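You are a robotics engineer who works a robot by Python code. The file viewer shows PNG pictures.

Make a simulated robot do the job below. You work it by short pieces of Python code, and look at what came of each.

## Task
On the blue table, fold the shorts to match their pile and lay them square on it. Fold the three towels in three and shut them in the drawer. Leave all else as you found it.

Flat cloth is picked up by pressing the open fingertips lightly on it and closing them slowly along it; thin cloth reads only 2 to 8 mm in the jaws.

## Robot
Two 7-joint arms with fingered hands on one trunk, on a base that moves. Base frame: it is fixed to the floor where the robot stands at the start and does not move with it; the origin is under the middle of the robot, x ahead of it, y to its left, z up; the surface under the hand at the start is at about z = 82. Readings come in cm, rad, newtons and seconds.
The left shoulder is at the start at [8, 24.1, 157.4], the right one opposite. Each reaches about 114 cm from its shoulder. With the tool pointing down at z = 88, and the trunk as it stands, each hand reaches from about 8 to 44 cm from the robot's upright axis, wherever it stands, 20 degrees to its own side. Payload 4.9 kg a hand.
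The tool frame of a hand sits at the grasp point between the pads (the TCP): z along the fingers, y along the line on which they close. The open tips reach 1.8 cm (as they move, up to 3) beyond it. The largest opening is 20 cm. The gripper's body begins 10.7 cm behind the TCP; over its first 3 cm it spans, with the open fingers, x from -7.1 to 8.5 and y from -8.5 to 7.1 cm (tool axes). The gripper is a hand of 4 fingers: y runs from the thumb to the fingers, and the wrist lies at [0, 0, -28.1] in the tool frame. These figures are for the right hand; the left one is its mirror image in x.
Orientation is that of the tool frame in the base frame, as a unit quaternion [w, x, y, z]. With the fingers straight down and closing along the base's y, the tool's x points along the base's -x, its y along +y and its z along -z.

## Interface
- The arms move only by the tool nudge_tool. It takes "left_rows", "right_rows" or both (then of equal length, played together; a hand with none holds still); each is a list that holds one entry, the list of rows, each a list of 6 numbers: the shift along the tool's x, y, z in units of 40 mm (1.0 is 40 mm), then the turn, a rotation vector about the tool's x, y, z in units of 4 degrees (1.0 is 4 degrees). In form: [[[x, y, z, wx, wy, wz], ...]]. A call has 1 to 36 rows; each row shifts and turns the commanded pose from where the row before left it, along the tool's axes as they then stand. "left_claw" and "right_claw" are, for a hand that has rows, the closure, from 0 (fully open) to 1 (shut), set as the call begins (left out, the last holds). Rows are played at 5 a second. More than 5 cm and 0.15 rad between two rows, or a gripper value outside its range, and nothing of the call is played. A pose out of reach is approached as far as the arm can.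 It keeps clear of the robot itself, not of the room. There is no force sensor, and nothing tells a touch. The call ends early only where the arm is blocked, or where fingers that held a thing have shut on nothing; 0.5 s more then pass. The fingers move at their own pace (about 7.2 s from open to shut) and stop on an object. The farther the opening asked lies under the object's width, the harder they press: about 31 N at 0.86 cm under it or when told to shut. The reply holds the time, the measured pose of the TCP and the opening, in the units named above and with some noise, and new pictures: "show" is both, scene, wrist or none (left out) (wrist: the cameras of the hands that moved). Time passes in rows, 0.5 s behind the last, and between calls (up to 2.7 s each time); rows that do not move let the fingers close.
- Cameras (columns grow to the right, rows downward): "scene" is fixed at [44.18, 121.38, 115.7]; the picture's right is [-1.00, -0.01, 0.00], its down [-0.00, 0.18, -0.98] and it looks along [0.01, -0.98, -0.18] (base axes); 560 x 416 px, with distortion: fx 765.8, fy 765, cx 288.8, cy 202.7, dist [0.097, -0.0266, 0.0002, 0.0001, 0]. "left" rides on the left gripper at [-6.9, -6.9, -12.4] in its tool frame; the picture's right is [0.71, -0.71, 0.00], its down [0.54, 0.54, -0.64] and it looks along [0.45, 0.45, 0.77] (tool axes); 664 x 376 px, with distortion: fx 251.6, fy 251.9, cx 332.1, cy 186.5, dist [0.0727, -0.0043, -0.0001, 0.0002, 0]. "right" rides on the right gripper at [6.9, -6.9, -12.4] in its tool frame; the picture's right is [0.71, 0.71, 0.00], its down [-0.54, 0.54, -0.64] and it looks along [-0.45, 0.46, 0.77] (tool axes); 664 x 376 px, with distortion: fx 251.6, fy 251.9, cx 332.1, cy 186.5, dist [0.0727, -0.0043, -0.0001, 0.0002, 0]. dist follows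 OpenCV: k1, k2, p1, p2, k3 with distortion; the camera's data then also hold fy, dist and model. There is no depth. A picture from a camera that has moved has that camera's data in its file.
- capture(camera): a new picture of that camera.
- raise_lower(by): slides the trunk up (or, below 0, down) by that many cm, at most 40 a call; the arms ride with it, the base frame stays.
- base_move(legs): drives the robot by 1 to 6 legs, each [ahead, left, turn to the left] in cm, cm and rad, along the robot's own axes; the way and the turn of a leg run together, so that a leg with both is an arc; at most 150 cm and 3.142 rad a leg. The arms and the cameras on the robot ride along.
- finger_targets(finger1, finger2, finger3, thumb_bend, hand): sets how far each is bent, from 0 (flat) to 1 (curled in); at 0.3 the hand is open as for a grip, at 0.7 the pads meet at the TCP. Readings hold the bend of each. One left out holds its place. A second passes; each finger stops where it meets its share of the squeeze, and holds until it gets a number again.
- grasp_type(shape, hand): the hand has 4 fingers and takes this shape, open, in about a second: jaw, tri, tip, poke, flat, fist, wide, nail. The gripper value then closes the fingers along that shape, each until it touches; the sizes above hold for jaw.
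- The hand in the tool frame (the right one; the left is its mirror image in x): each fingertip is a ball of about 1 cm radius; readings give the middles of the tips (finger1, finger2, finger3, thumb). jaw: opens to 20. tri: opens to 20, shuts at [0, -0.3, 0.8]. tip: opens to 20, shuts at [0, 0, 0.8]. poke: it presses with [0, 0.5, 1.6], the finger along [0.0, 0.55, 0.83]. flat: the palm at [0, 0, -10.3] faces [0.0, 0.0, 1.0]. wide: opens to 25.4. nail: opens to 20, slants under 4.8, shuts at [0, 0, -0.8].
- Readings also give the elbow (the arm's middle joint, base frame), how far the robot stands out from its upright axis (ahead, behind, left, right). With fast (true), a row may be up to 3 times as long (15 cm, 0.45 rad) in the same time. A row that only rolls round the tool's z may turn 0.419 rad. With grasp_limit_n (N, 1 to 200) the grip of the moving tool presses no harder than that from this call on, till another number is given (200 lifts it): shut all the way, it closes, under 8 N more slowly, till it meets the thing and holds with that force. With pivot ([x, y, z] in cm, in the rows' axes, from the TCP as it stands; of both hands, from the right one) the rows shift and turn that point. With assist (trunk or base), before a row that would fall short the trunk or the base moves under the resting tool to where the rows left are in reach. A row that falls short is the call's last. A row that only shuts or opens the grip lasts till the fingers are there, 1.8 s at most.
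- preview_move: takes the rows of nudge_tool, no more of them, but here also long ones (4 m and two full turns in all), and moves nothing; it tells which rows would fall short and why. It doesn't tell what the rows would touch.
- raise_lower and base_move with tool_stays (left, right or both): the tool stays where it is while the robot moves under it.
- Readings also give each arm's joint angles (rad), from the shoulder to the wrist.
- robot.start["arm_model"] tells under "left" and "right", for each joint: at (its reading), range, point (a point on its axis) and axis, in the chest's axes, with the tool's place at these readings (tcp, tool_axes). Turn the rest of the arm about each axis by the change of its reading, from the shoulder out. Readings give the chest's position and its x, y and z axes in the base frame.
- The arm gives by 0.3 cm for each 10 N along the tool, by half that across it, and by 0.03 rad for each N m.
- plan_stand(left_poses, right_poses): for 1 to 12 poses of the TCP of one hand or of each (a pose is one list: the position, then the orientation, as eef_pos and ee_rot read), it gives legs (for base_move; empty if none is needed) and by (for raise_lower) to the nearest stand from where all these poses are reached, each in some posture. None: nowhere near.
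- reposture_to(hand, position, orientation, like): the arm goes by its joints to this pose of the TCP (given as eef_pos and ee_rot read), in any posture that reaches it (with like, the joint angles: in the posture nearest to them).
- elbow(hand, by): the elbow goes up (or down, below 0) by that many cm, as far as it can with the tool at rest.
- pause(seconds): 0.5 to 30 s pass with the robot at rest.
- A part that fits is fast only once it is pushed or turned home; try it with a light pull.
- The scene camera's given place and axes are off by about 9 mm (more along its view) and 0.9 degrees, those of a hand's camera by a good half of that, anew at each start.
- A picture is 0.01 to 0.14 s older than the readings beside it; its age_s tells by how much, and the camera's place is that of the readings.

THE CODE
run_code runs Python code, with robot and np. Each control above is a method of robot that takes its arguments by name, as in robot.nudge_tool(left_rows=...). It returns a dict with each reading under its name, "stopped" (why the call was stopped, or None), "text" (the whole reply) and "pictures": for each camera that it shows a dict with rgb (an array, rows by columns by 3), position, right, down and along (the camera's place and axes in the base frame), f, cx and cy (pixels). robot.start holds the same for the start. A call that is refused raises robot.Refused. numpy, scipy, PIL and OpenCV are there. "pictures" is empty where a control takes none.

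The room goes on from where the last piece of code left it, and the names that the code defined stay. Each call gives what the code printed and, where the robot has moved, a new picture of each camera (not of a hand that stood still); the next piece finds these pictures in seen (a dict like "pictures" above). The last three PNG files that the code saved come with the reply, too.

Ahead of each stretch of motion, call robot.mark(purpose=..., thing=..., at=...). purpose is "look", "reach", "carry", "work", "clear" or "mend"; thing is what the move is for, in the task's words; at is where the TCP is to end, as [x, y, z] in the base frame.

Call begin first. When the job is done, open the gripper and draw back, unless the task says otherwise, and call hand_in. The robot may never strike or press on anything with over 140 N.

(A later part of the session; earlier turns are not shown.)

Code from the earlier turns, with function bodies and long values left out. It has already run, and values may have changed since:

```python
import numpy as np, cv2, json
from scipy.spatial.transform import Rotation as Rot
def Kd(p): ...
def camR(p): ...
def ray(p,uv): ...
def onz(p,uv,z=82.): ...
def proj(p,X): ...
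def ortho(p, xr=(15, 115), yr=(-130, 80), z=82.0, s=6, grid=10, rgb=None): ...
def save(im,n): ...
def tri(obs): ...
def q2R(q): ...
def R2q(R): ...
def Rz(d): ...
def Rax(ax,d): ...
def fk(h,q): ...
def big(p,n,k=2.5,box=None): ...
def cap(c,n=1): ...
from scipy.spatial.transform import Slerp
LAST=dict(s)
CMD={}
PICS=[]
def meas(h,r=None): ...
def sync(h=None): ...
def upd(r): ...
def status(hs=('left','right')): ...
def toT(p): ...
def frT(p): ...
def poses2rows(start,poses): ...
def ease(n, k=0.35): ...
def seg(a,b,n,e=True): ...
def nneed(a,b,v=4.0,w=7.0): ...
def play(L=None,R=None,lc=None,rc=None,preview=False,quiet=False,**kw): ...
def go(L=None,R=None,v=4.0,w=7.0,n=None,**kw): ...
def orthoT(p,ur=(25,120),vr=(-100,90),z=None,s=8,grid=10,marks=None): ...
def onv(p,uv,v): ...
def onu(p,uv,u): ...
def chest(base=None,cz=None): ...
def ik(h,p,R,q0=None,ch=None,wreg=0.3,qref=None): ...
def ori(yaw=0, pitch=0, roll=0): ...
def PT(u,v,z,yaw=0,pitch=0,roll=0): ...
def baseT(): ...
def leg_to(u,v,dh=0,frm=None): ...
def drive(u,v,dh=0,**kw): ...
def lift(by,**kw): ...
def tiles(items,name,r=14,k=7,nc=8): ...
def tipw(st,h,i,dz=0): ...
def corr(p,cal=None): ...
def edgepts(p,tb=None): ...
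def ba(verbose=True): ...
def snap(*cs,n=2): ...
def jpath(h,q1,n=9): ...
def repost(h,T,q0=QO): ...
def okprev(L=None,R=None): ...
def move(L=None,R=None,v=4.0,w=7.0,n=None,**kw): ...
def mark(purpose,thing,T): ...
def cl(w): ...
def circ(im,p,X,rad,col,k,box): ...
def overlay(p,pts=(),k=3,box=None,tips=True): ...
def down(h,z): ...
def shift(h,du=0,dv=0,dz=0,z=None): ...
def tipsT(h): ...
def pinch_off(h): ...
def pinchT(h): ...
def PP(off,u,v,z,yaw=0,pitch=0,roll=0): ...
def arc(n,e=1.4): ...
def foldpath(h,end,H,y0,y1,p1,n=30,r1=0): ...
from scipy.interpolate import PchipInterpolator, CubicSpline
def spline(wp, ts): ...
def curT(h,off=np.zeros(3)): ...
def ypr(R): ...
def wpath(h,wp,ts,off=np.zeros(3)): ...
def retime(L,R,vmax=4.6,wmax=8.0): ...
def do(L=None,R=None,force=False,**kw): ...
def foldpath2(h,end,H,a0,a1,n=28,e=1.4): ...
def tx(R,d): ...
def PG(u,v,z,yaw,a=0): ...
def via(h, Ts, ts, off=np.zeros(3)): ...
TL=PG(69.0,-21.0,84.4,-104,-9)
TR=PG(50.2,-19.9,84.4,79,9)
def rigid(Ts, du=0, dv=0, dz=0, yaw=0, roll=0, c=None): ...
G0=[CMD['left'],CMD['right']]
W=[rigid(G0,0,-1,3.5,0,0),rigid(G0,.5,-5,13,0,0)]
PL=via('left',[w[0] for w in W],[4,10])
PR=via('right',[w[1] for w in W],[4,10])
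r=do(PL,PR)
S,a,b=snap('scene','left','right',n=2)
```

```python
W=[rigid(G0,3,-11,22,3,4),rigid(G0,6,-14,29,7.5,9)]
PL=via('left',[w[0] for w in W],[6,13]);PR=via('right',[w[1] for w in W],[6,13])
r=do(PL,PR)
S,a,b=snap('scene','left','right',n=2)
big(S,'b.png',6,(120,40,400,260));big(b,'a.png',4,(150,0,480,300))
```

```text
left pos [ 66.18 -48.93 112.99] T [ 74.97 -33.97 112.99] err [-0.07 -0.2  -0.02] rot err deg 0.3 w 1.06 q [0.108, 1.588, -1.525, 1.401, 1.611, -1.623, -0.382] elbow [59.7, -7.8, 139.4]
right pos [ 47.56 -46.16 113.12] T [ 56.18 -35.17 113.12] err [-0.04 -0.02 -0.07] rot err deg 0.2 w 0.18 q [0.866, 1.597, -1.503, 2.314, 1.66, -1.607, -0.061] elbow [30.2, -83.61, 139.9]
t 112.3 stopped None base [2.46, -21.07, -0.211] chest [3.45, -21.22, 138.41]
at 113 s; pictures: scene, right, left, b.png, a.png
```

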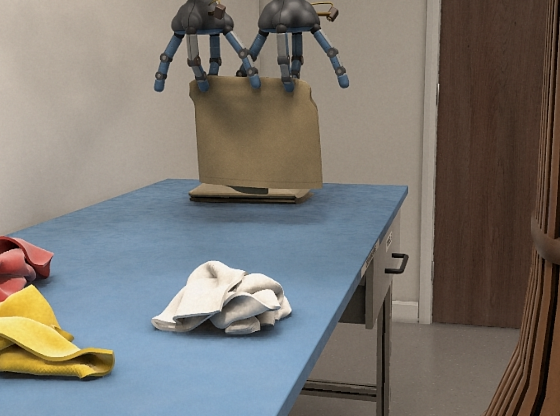

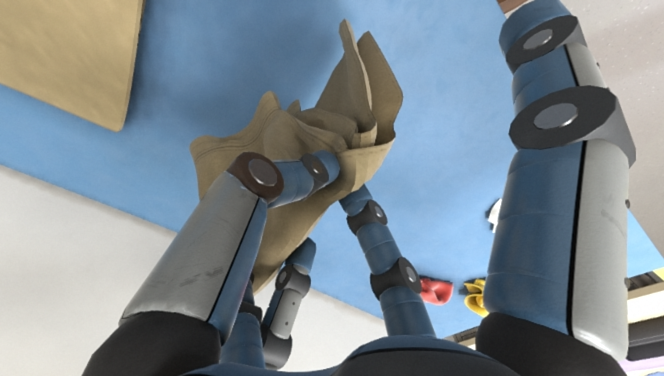

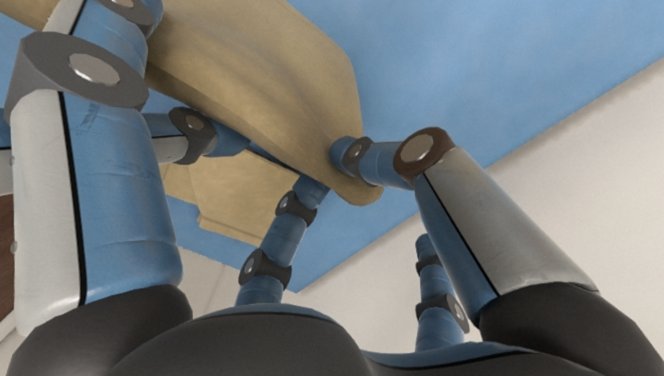

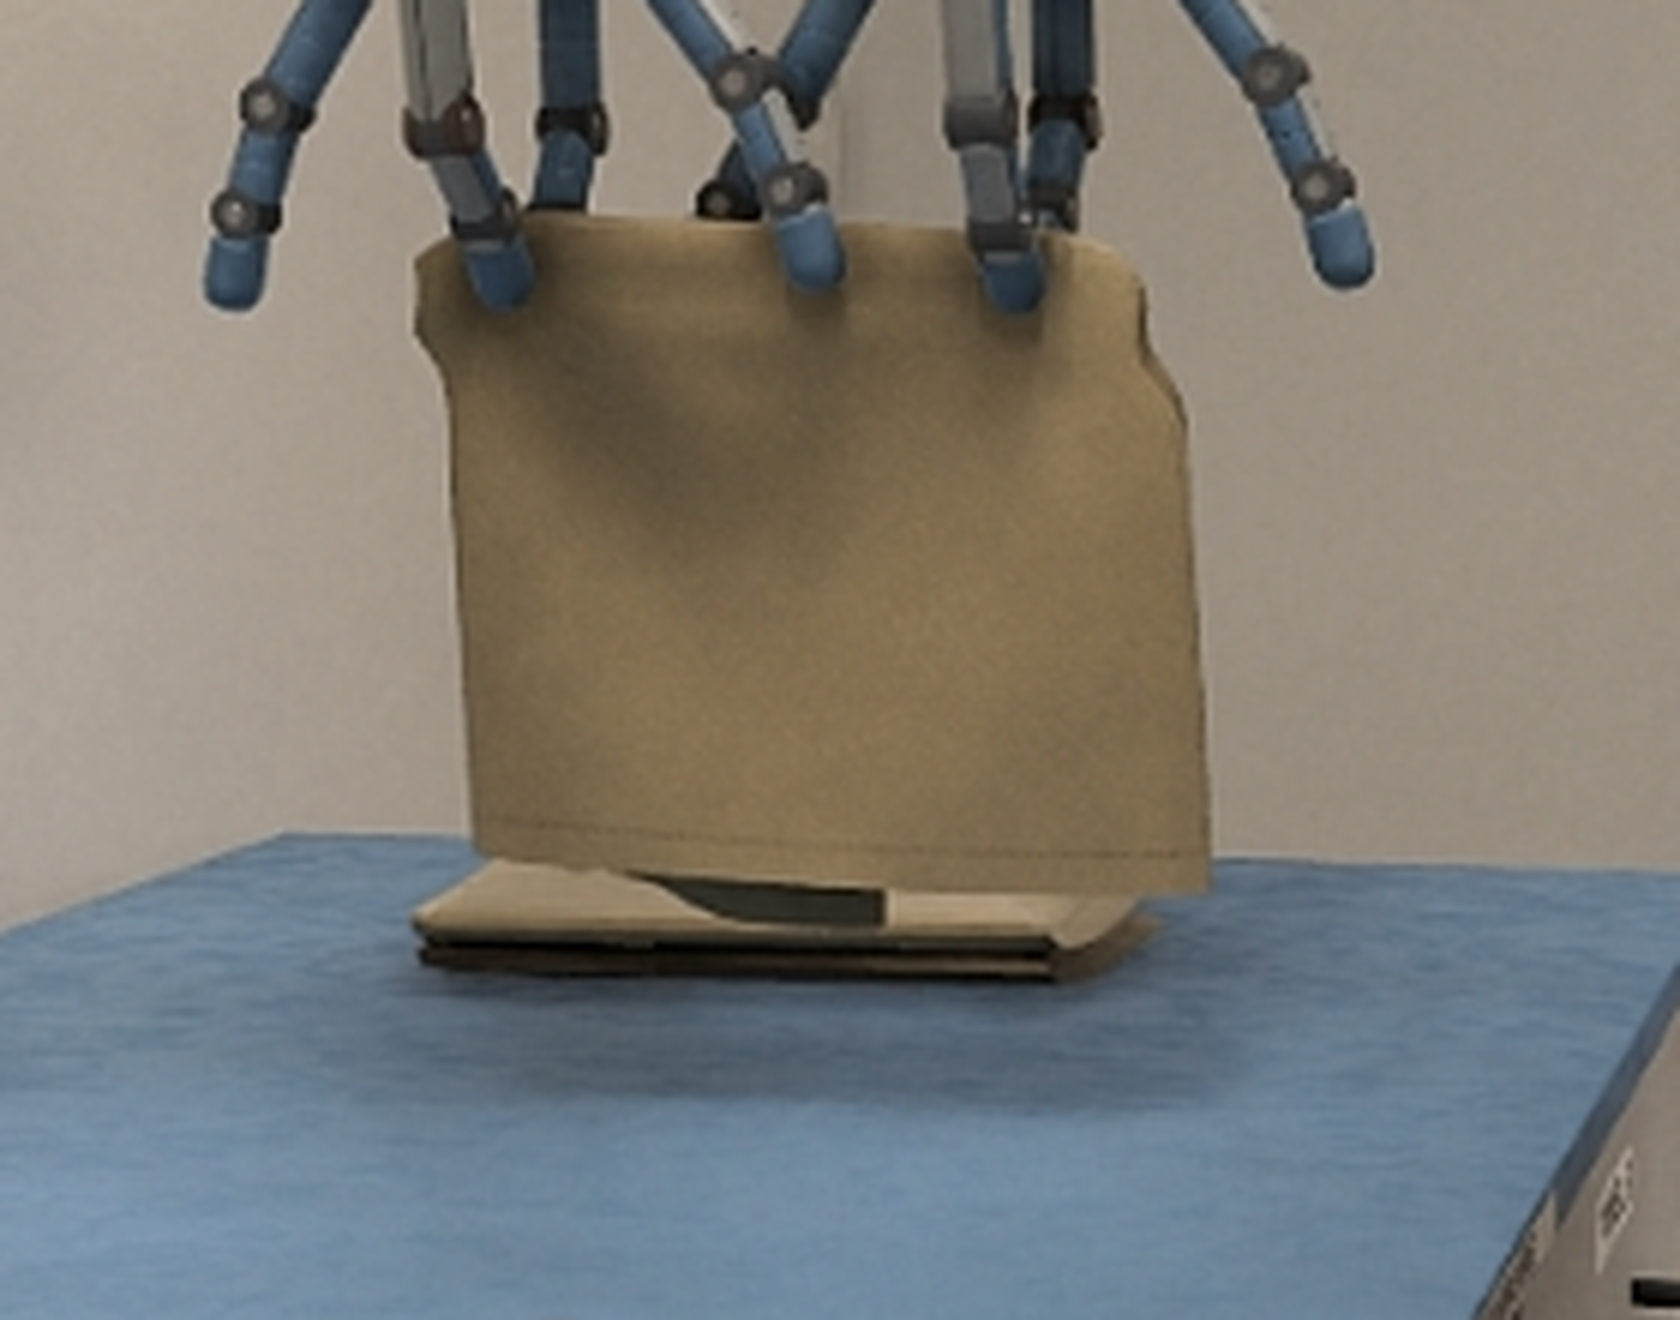

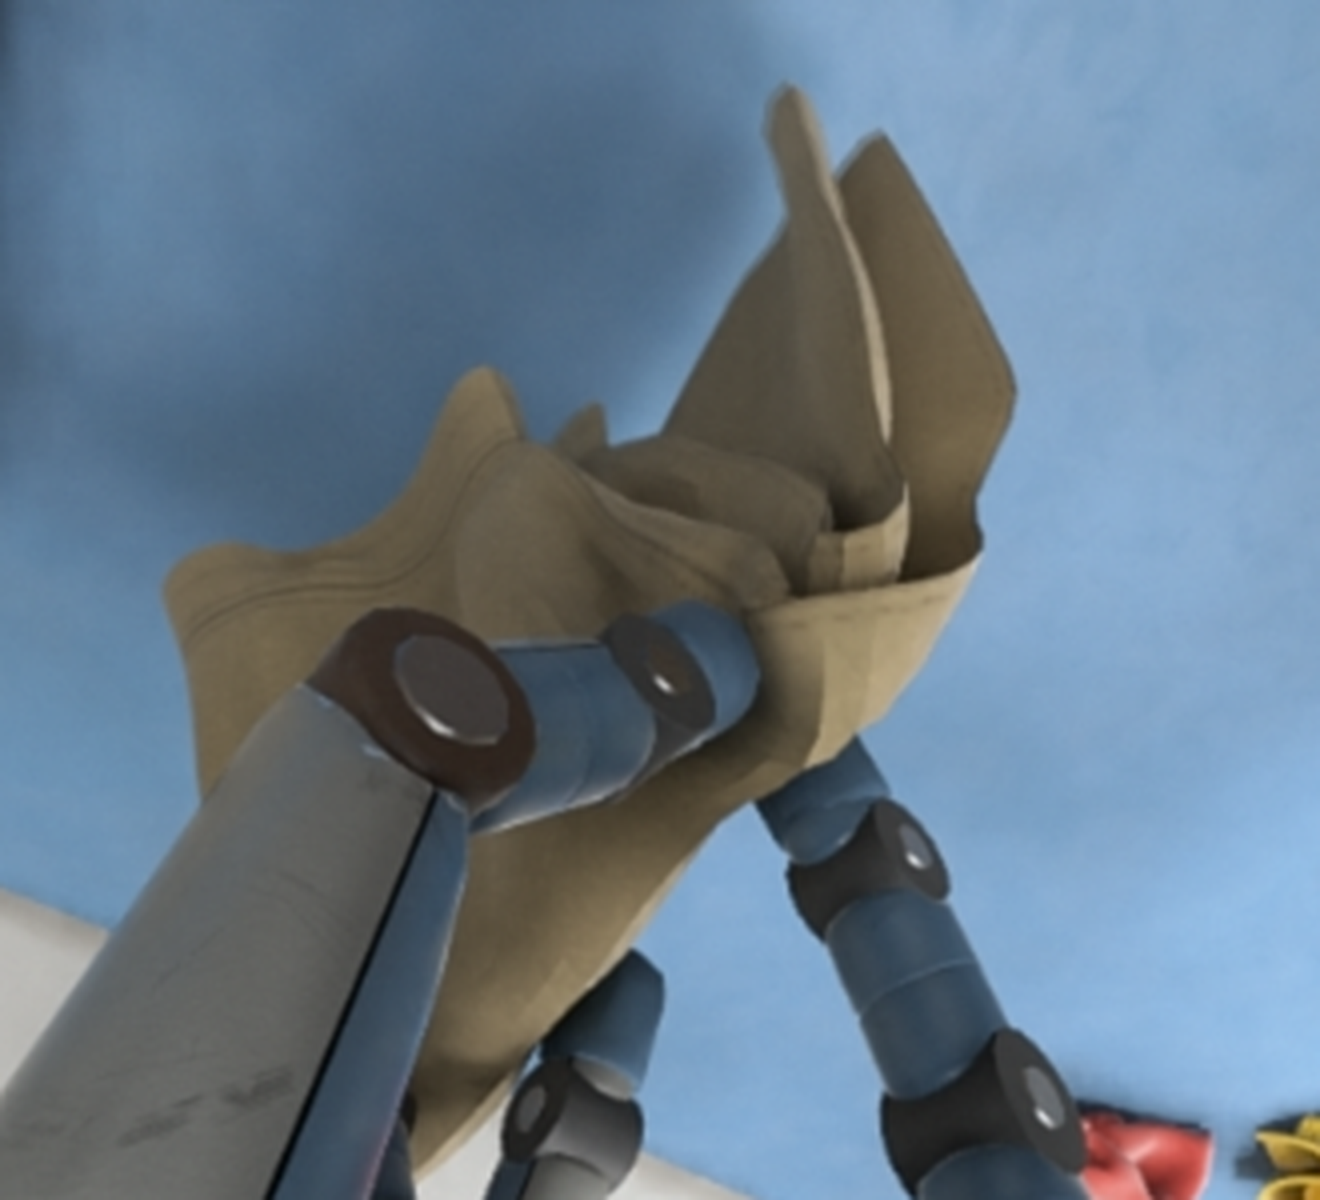

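```python
def px(x,y,k,box): return (x/k-.5+box[0],y/k-.5+box[1])
X,e=tri([(S,px(1208,890,6,(120,40))),(b,px(880,130,4,(150,0)))]);print('hem near',toT(X).round(1),e)
print('hem far',onv(S,[px(475,855,6,(120,40))],-33.5).round(1),'waist',onv(S,[px(885,925,6,(120,40))],-38).round(1),'top',onv(S,[px(420,260,6,(120,40)),px(1140,280,6,(120,40))],-34).round(1))
print(pinchT('left'),pinchT('right'))
ims=[orthoT(corr(p),(52,98),(-90,-48),z=84.7,s=14,grid=5) for p in (PICS[7],[p for p in PICS if p['cam']=='right'][7],[p for p in PICS if p['cam']=='left'][-2])]
print([p['id'] for p in PICS if p['cam']=='right'])
save(np.hstack(ims),'a.png')
```

```text
hem near [ 49.4 -35.1  90.1] [array([0.4, 0. ]), array([-0.4,  0.7])]
hem far [[ 77.  -33.5  90.9]] waist [[ 62.4 -38.   88. ]] top [[ 78.7 -34.  112.7]
 [ 51.8 -34.  112. ]]
[ 74.88497193 -33.99186303 112.3225653 ] [ 56.16388079 -35.2708233  112.26510822]
[2, 4, 7, 11, 13, 16, 19, 22, 25, 28, 31, 34, 37, 44, 47, 50, 53, 56, 59, 62]
at 113 s; pictures: a.png
```

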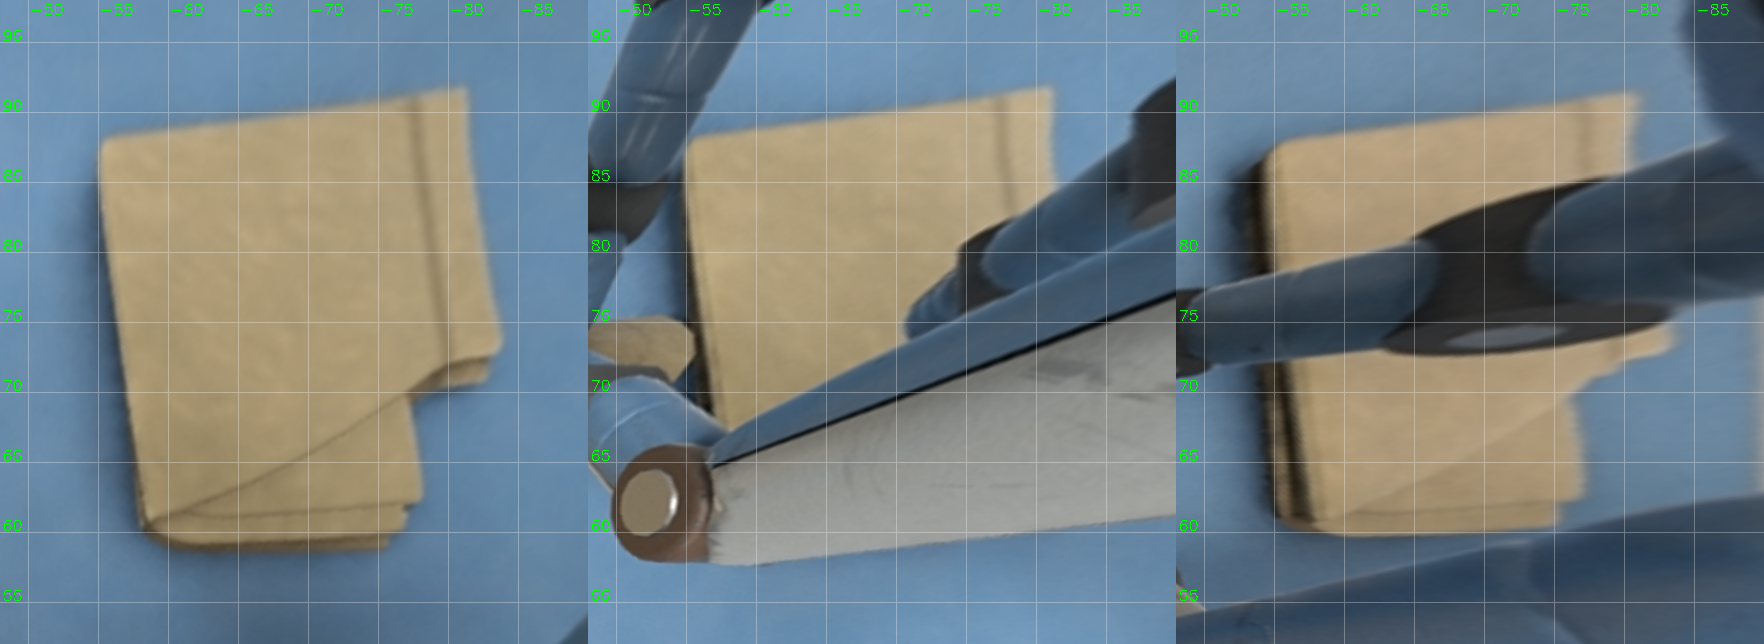

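```python
print('leg',onu(S,[(383,350),(383,410)],39).round(1))
c0=frT([72.7,-18.7,0])
def onpile(sv,h,roll):
    dd=Rz(7.5)@np.array([0,sv,0])
    F=rigid(G0,87.9-72.7+dd[0],-55.1+18.7+dd[1],3.3+h,7.5,0,c=c0)
    c=np.mean([T[0] for T in F],0); Q=Rax(Rz(7.5)@frT([1,0,0]),roll)
    return [(c+Q@(T[0]-c),Q@T[1]) for T in F]
mark('carry','shorts',onpile(0,0,0)[1])
drive(13,-65)
W=[onpile(-25,24.5,9),onpile(-22,20,9),onpile(-17,16.3,7),onpile(-10,10.3,2),onpile(-4,4.3,-3),onpile(-1.2,1.2,-5),onpile(0,0,-5)]
ts=[6,10,14,19,24,27,30]
PL=via('left',[w[0] for w in W],ts);PR=via('right',[w[1] for w in W],ts)
print([toT(w[0]).round(1) for w in W[-1]],okprev(PL,PR))
r=do(PL[:19],PR[:19])
S,a,b=snap('scene','left','right',n=2)
big(S,'b.png',7,(130,70,370,230));big(b,'a.png',3,(0,0,500,330))
```

```text
leg [[ 39.  -68.4  41.8]
 [ 39.  -70.2  24.2]]
left pos [ 62.37 -95.03 112.95] T [ 80.9  -79.84 112.95] err [0. 0. 0.] rot err deg 0.0 w 1.06 q [0.105, 1.59, -1.527, 1.396, 1.614, -1.63, -0.382] elbow [56.0, -54.1, 139.4]
right pos [ 43.76 -92.32 113.14] T [ 62.14 -81.1  113.14] err [0. 0. 0.] rot err deg 0.0 w 0.18 q [0.867, 1.597, -1.503, 2.314, 1.66, -1.607, -0.063] elbow [26.4, -129.6, 139.9]
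t 116.4 stopped None base [-1.06, -66.49, -0.218] chest [-0.28, -67.32, 138.4]
baseT [ 12.9  -65.24  -0.39]
[array([ 84.5, -57.9,  87.4]), array([ 65.7, -59.2,  87.4])] True
left pos [ 69.78 -84.13  97.59] T [ 85.86 -67.63  97.59] err [ 0.06  0.13 -0.09] rot err deg 0.2 w 1.06 q [0.375, 1.384, -1.632, 1.461, 1.464, -1.389, -0.588] elbow [56.0, -42.1, 129.9]
right pos [ 51.12 -81.48  97.7 ] T [ 67.06 -68.95  97.7 ] err [ 0.05  0.18 -0.02] rot err deg 0.1 w 0.16 q [0.473, 1.438, -1.772, 2.009, 1.37, -1.571, 0.051] elbow [38.5, -117.0, 131.8]
t 121.6 stopped None base [-1.07, -66.49, -0.218] chest [-0.17, -67.04, 138.45]
at 122 s; pictures: scene, right, left, b.png, a.png
```

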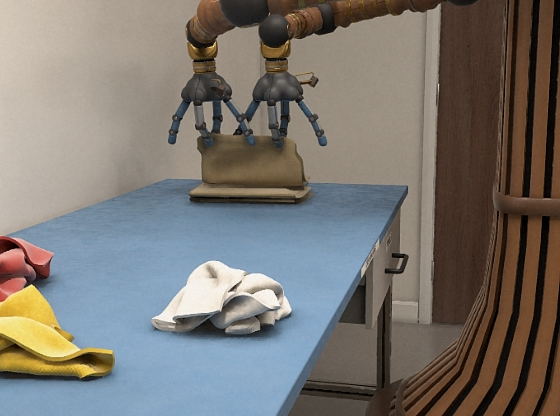

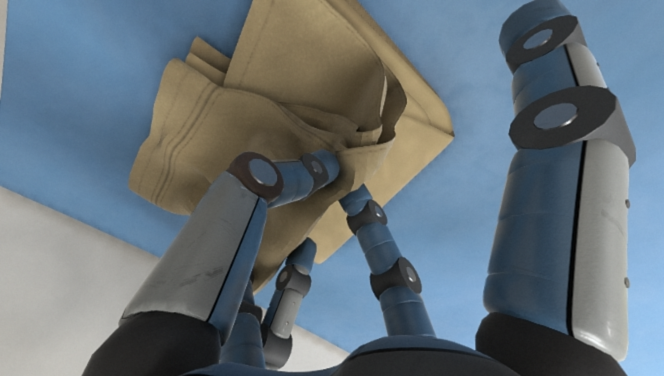

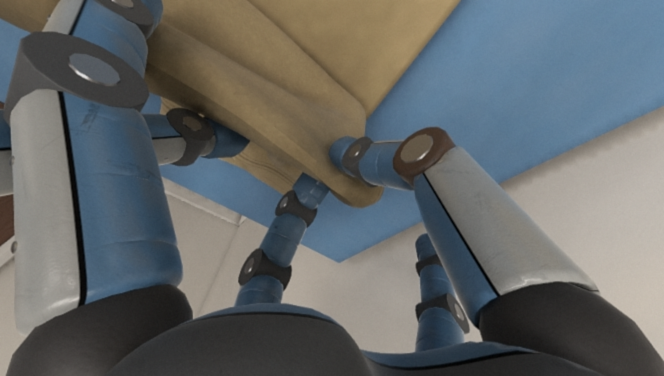

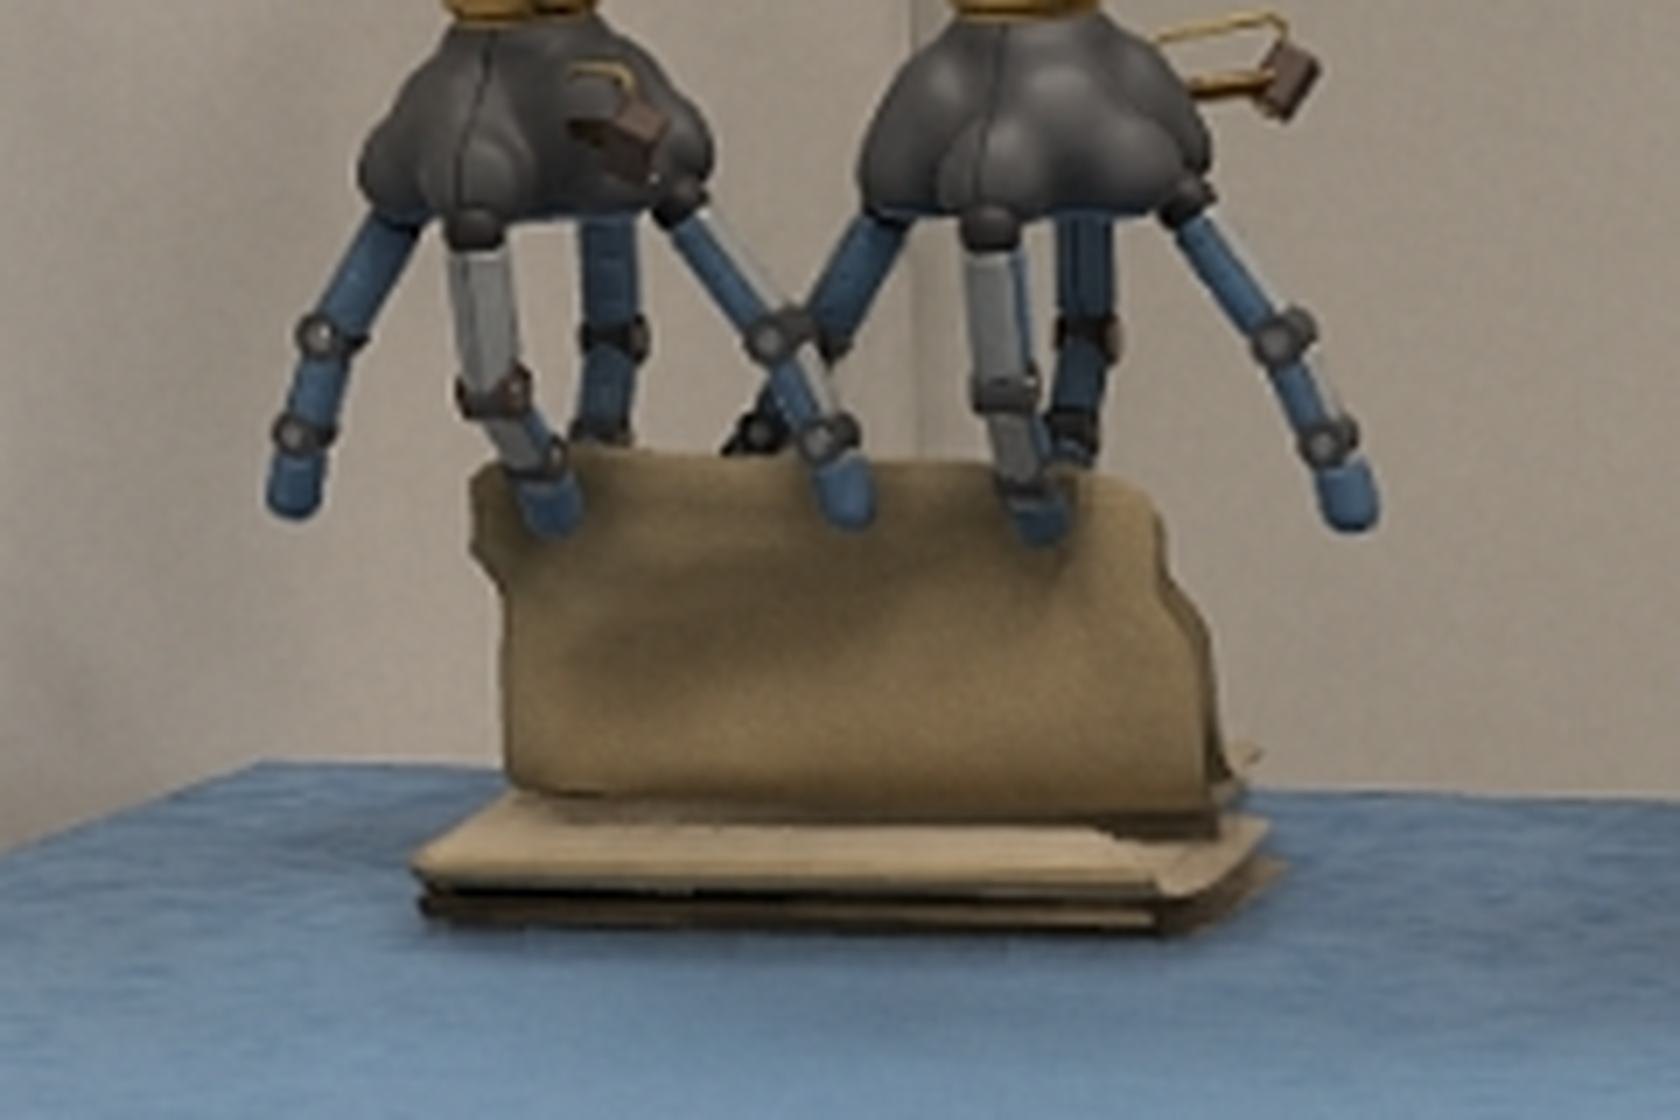

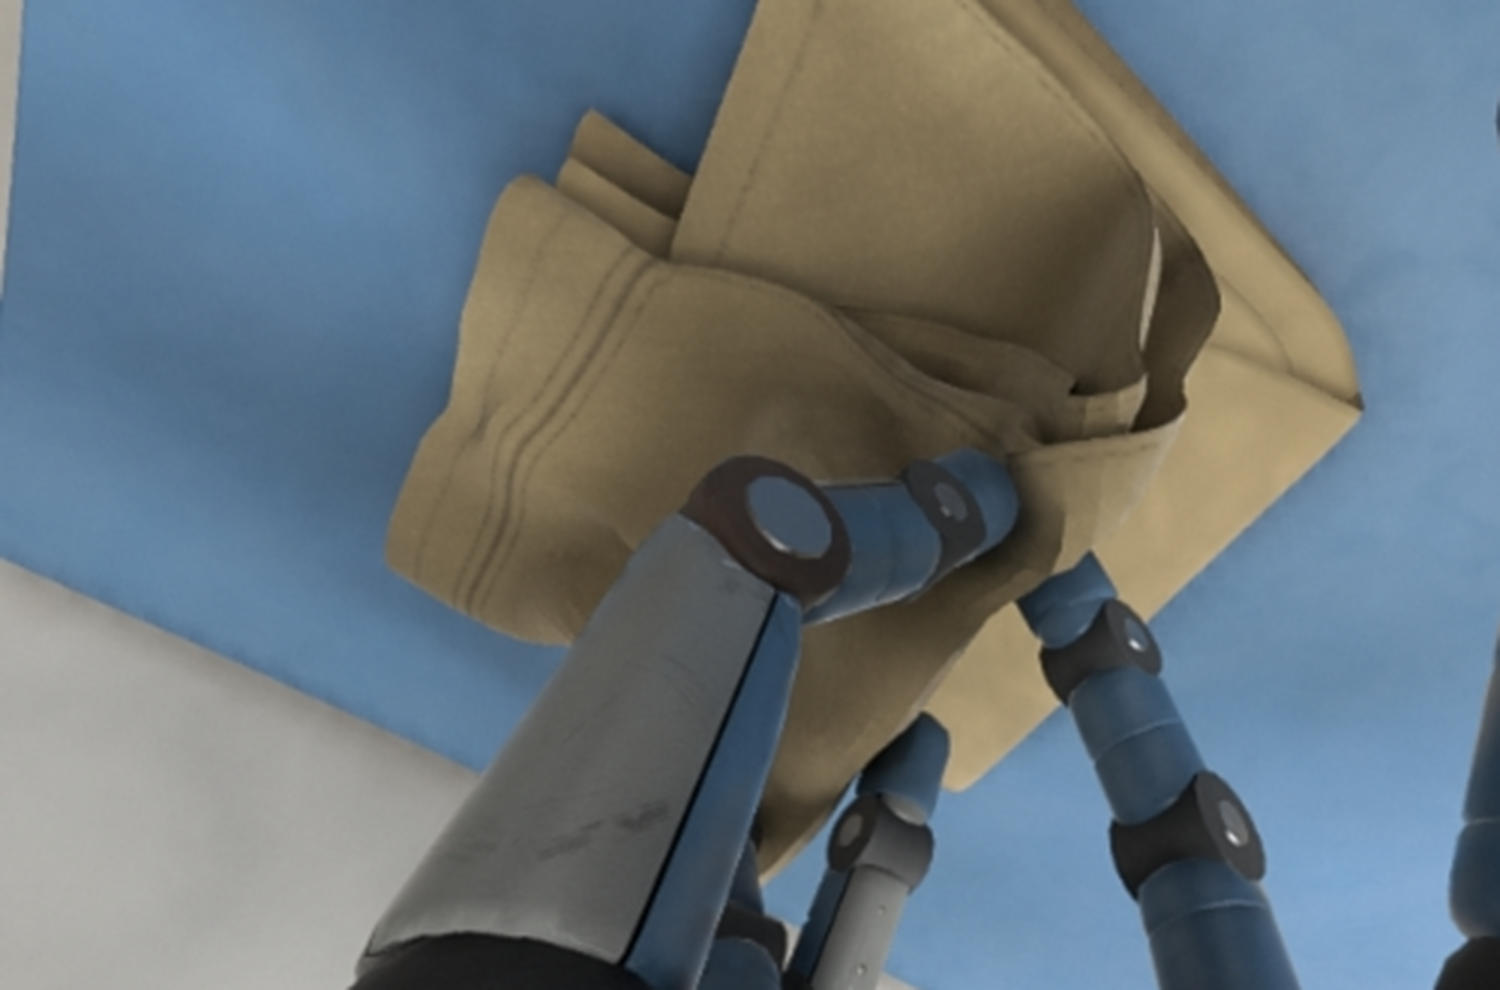

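```python
r=do(PL[19:],PR[19:])
S,a,b=snap('scene','left','right',n=2)
big(S,'b.png',9,(160,120,340,220))
save(np.hstack([orthoT(p,(52,98),(-90,-48),z=85.5,s=18,grid=5,marks=[(87.9,-55.1),(60.6,-58.3),(91.7,-81),(73,-83.5),(59.5,-76.5)]) for p in(a,b)]),'a.png')
```

```text
left pos [ 70.56 -74.24  87.54] T [ 84.55 -57.8   87.54] err [0.04 0.06 0.09] rot err deg 0.6 w 1.06 q [0.635, 1.222, -1.716, 1.531, 1.375, -1.22, -0.771] elbow [51.9, -31.7, 122.6]
right pos [ 51.94 -71.48  87.5 ] T [ 65.77 -59.    87.5 ] err [0.07 0.22 0.15] rot err deg 0.2 w 0.16 q [0.145, 1.321, -1.869, 1.719, 1.283, -1.567, 0.136] elbow [43.4, -103.6, 126.3]
t 124.2 stopped None base [-1.07, -66.49, -0.218] chest [-0.27, -66.91, 138.48]
at 124 s; pictures: scene, right, left, b.png, a.png
```

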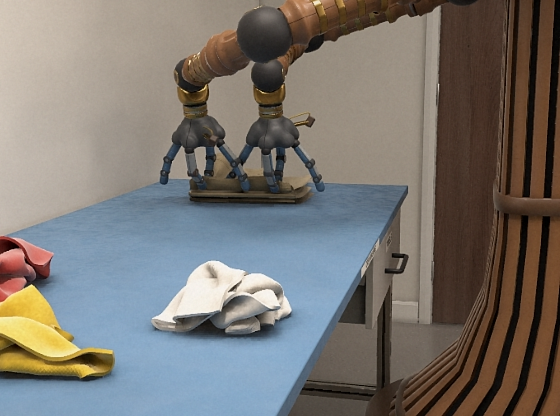

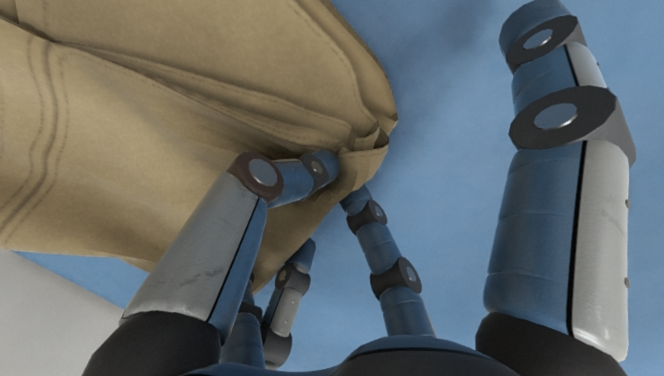

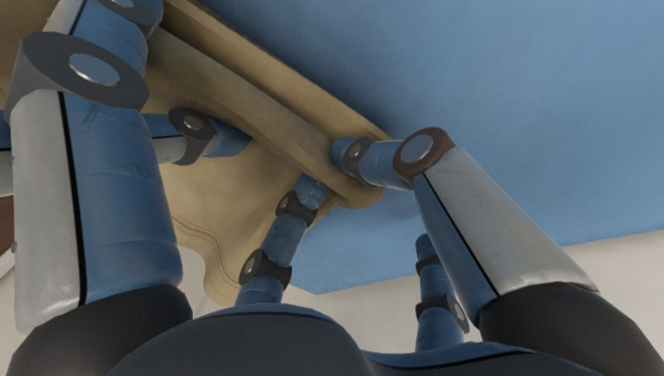

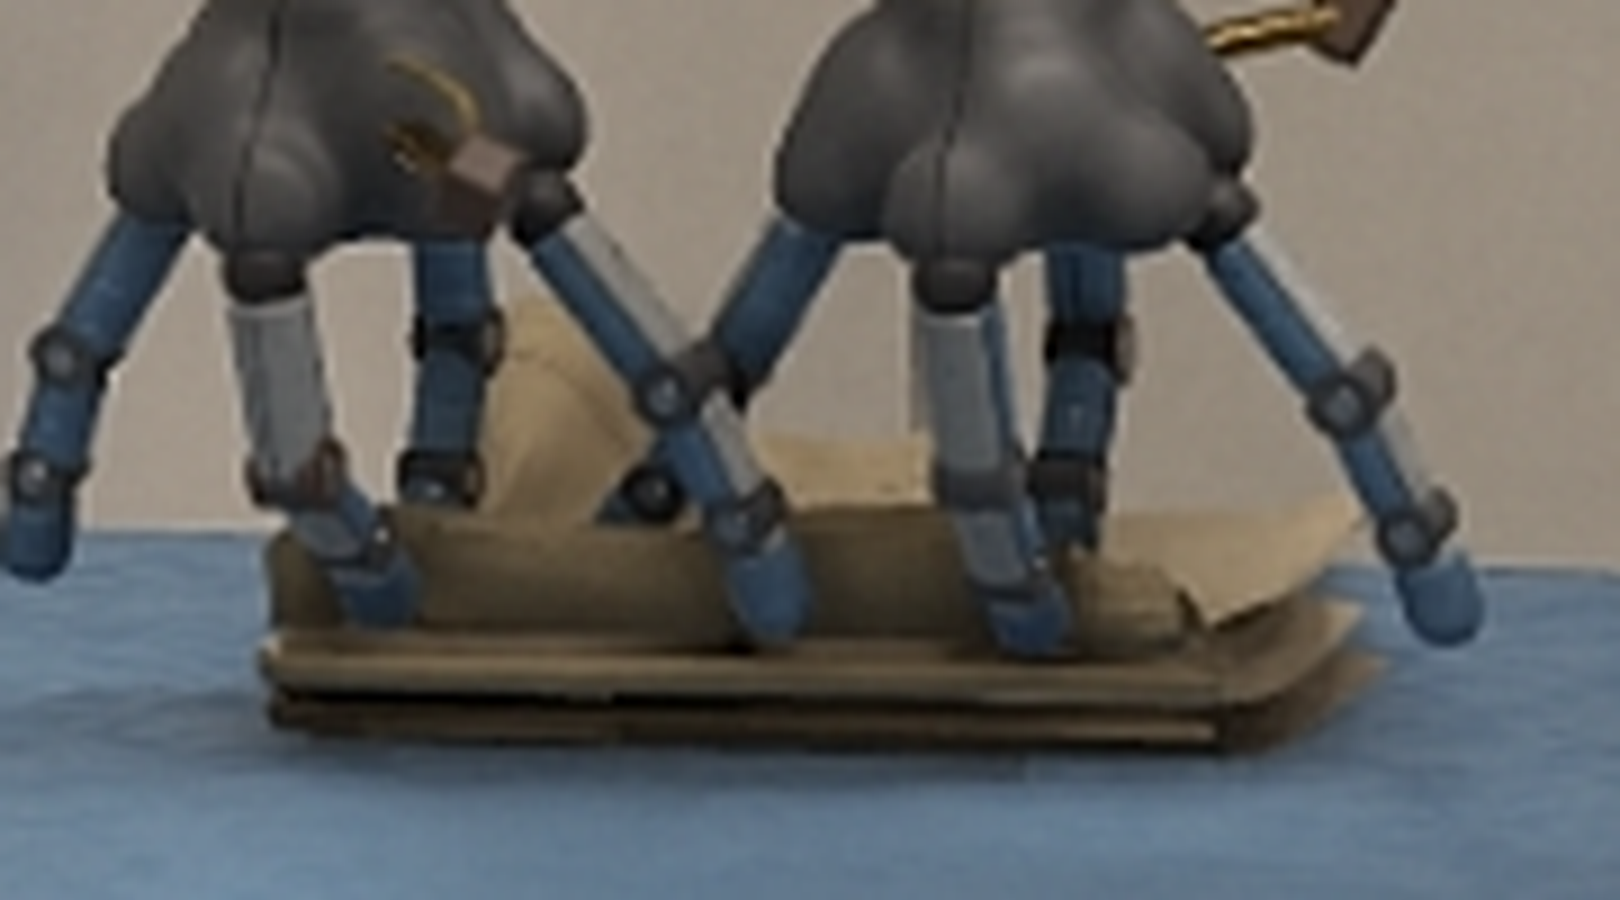

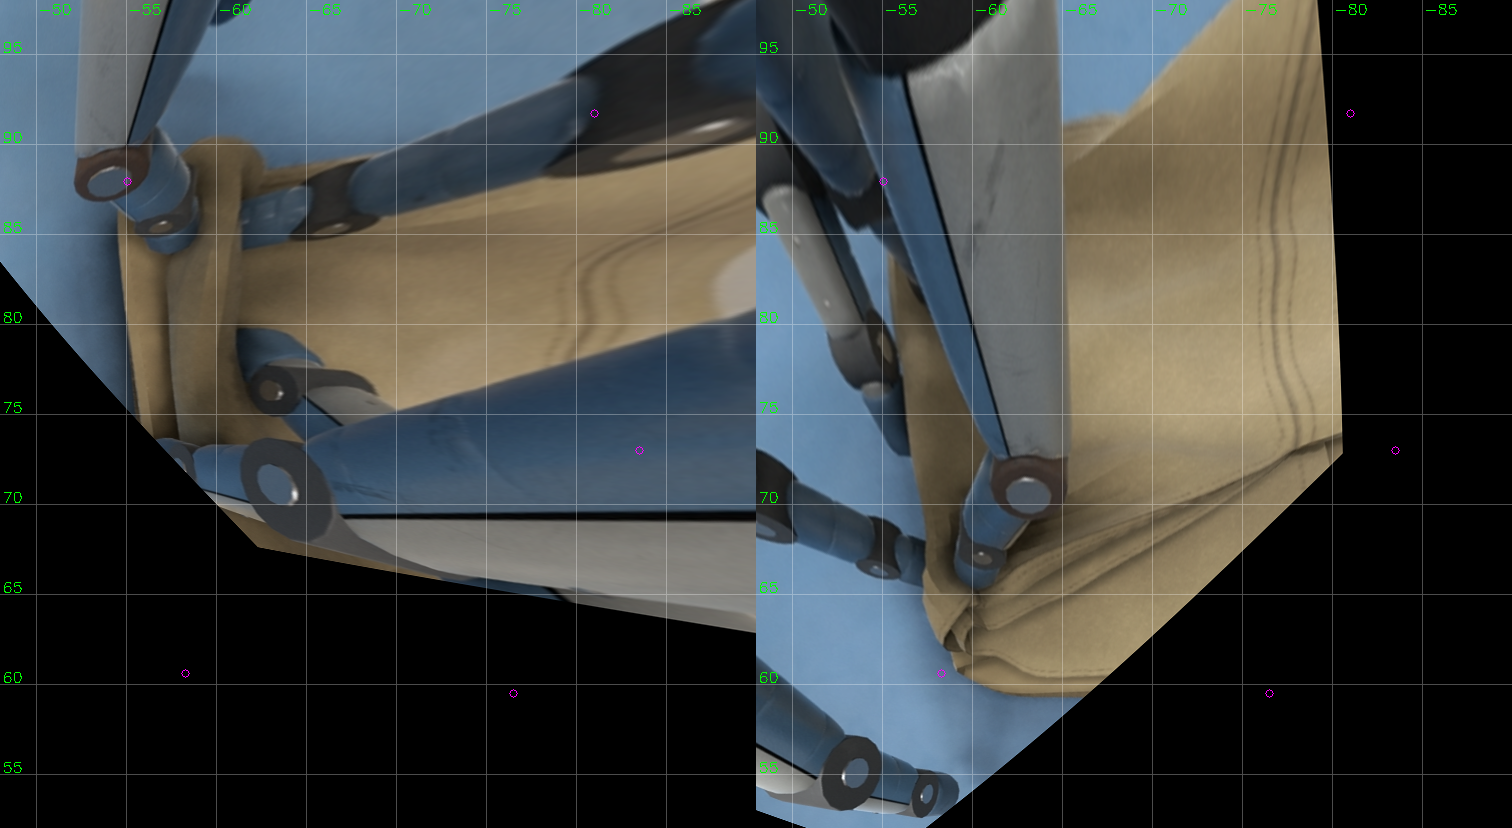

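```python
G1=[CMD['left'],CMD['right']]
W=[rigid(G1,0,1.0,1.0),rigid(G1,0,1.5,7),]
PL=via('left',[W[0][0],W[1][0],PG(74,-46,104,-95),PG(62,-44,106,-90)],[9,13,19,25])
PR=via('right',[W[0][1],W[1][1],PG(62,-74,102,88),PG(62,-88,104,90)],[9,13,19,25])
mark('clear','shorts',PR[-1])
r=do(PL,PR,lc=cl(6),rc=cl(6))
S,a,b=snap('scene','left','right',n=2)
big(S,'b.png',9,(160,120,340,220))
PM=[(87.9,-55.1),(60.6,-58.3),(91.7,-81),(73,-83.5),(59.5,-76.5)]
save(np.hstack([orthoT(p,(52,98),(-90,-48),z=86,s=18,grid=5,marks=PM) for p in(a,b)]),'a.png')
```

```text
left pos [ 51.31 -55.92 105.78] T [ 61.89 -43.92 105.78] err [-0.09  0.1  -0.22] rot err deg 0.4 w 6.03 q [1.052, 1.529, -1.669, 2.361, 1.47, -1.525, -0.257] elbow [45.0, -14.6, 136.1]
right pos [ 42.19 -98.92 103.97] T [ 61.99 -87.88 103.97] err [ 0.01  0.12 -0.03] rot err deg 0.2 w 6.03 q [1.054, 1.504, -1.705, 2.351, 1.422, -1.52, -0.265] elbow [18.9, -133.5, 134.8]
t 130.4 stopped None base [-1.06, -66.49, -0.218] chest [-0.4, -66.98, 138.35]
at 130 s; pictures: scene, right, left, b.png, a.png
```

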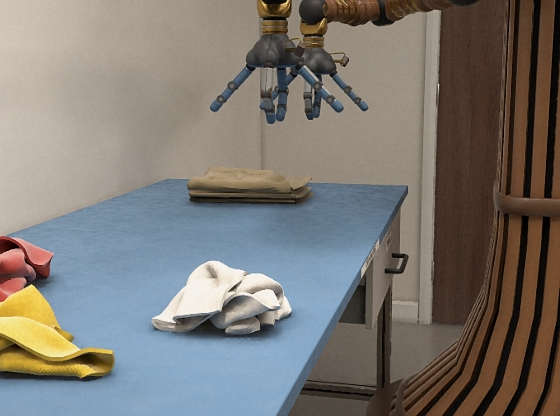

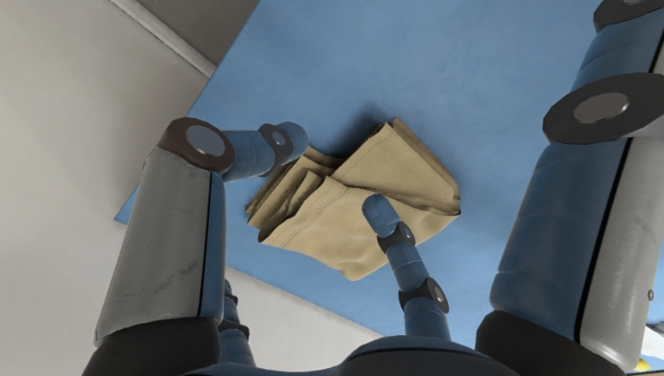

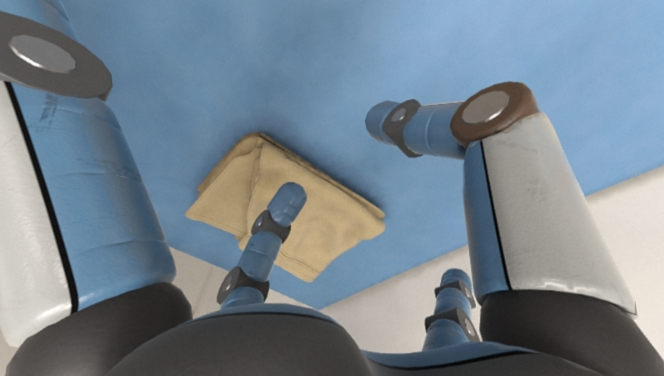

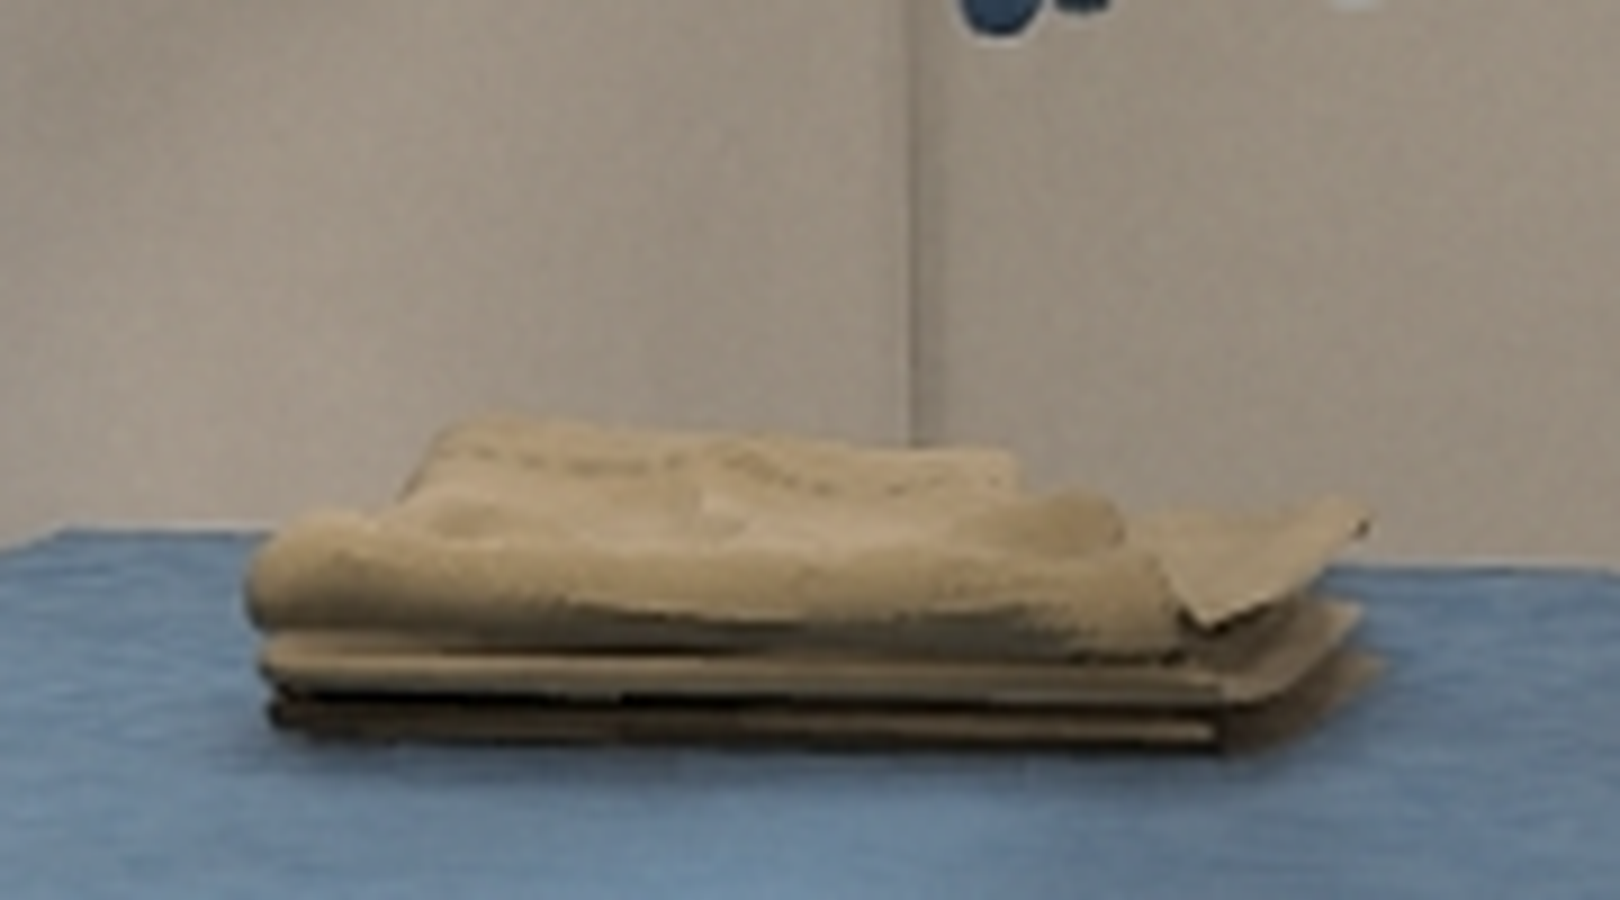

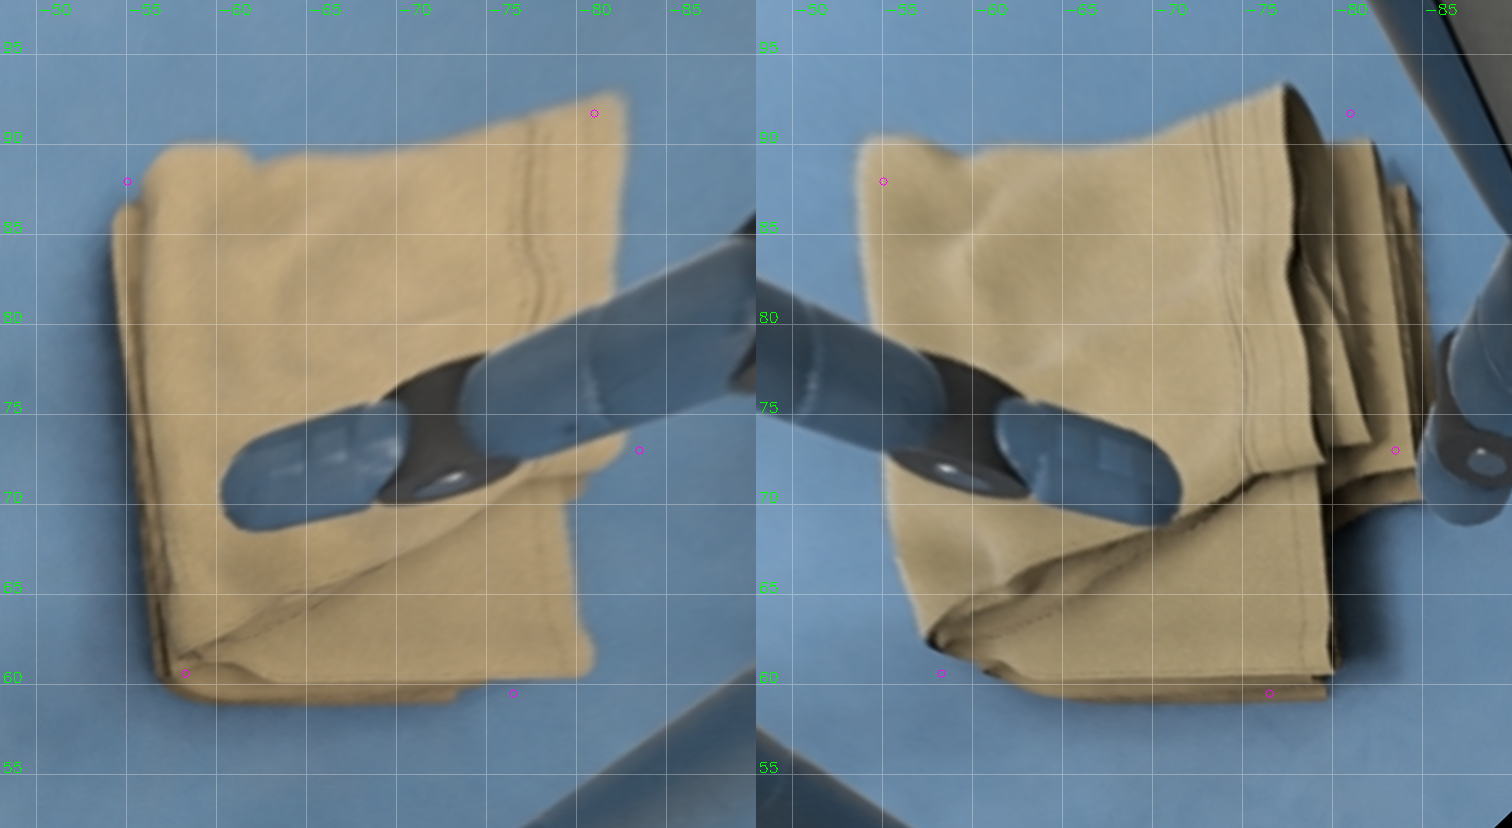

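```python
S=snap('scene',n=6)
big(S,'a.png',9,(330,200,430,345))
print('body',onv(S,[(505,20),(495,190),(488,280),(470,325),(440,355),(400,385),(365,405)],-65).round(1))
pr=[corr(p) for p in PICS if p['cam']=='right']
for p in pr:
    uv=proj(p,frT([[32,-50,69],[32,-62,69]])); print(p['id'],toT(p['position']).round(),uv.round().tolist())
big(corr(PICS[31]),'b.png',4,(200,0,480,200))
```

```text
body [[ 11.8 -65.  126.4]
 [ 12.2 -65.   86.2]
 [ 13.  -65.   63.6]
 [ 16.9 -65.   51.6]
 [ 24.1 -65.   43. ]
 [ 34.1 -65.   33.9]
 [ 43.2 -65.   27.5]]
2 [ 41. -45. 108.] [[388.0, -183.0], [301.0, -524.0]]
4 [ 33. -21. 128.] [[200.0, 39.0], [155.0, 63.0]]
7 [ 44. -42. 128.] [[247.0, -76.0], [201.0, -17.0]]
11 [ 70. -31. 114.] [[-166.0, -290.0], [-146.0, -129.0]]
13 [ 70. -31. 114.] [[-166.0, -290.0], [-146.0, -129.0]]
16 [ 93. -30. 100.] [[-10000.0, -10000.0], [-10000.0, -10000.0]]
19 [ 93. -29.  96.] [[-10000.0, -10000.0], [-10000.0, -10000.0]]
22 [ 59. -29. 115.] [[36.0, -85.0], [26.0, 8.0]]
25 [ 41. -28.  97.] [[141.0, 102.0], [119.0, 171.0]]
28 [ 40. -28.  98.] [[157.0, 106.0], [133.0, 173.0]]
31 [ 31. -24. 101.] [[198.0, 141.0], [157.0, 184.0]]
34 [ 31. -24. 101.] [[198.0, 141.0], [157.0, 184.0]]
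37 [ 46. -72. 114.] [[511.0, 13.0], [473.0, -75.0]]
44 [ 46. -72. 113.] [[511.0, 12.0], [473.0, -77.0]]
47 [ 46. -72. 114.] [[511.0, 12.0], [473.0, -77.0]]
50 [ 46. -72. 114.] [[510.0, 12.0], [473.0, -77.0]]
53 [ 40. -24. 104.] [[112.0, -463.0], [-10000.0, -10000.0]]
56 [ 42. -24.  98.] [[-10000.0, -10000.0], [-10000.0, -10000.0]]
59 [ 43. -29. 111.] [[250.0, -314.0], [85.0, -517.0]]
62 [ 49. -42. 126.] [[370.0, -244.0], [282.0, -424.0]]
65 [ 60. -75. 111.] [[732.0, -73.0], [699.0, -202.0]]
68 [ 58. -63. 101.] [[923.0, -230.0], [-10000.0, -10000.0]]
71 [ 55. -96. 116.] [[618.0, 76.0], [600.0, 18.0]]
at 130 s; pictures: a.png, b.png
```

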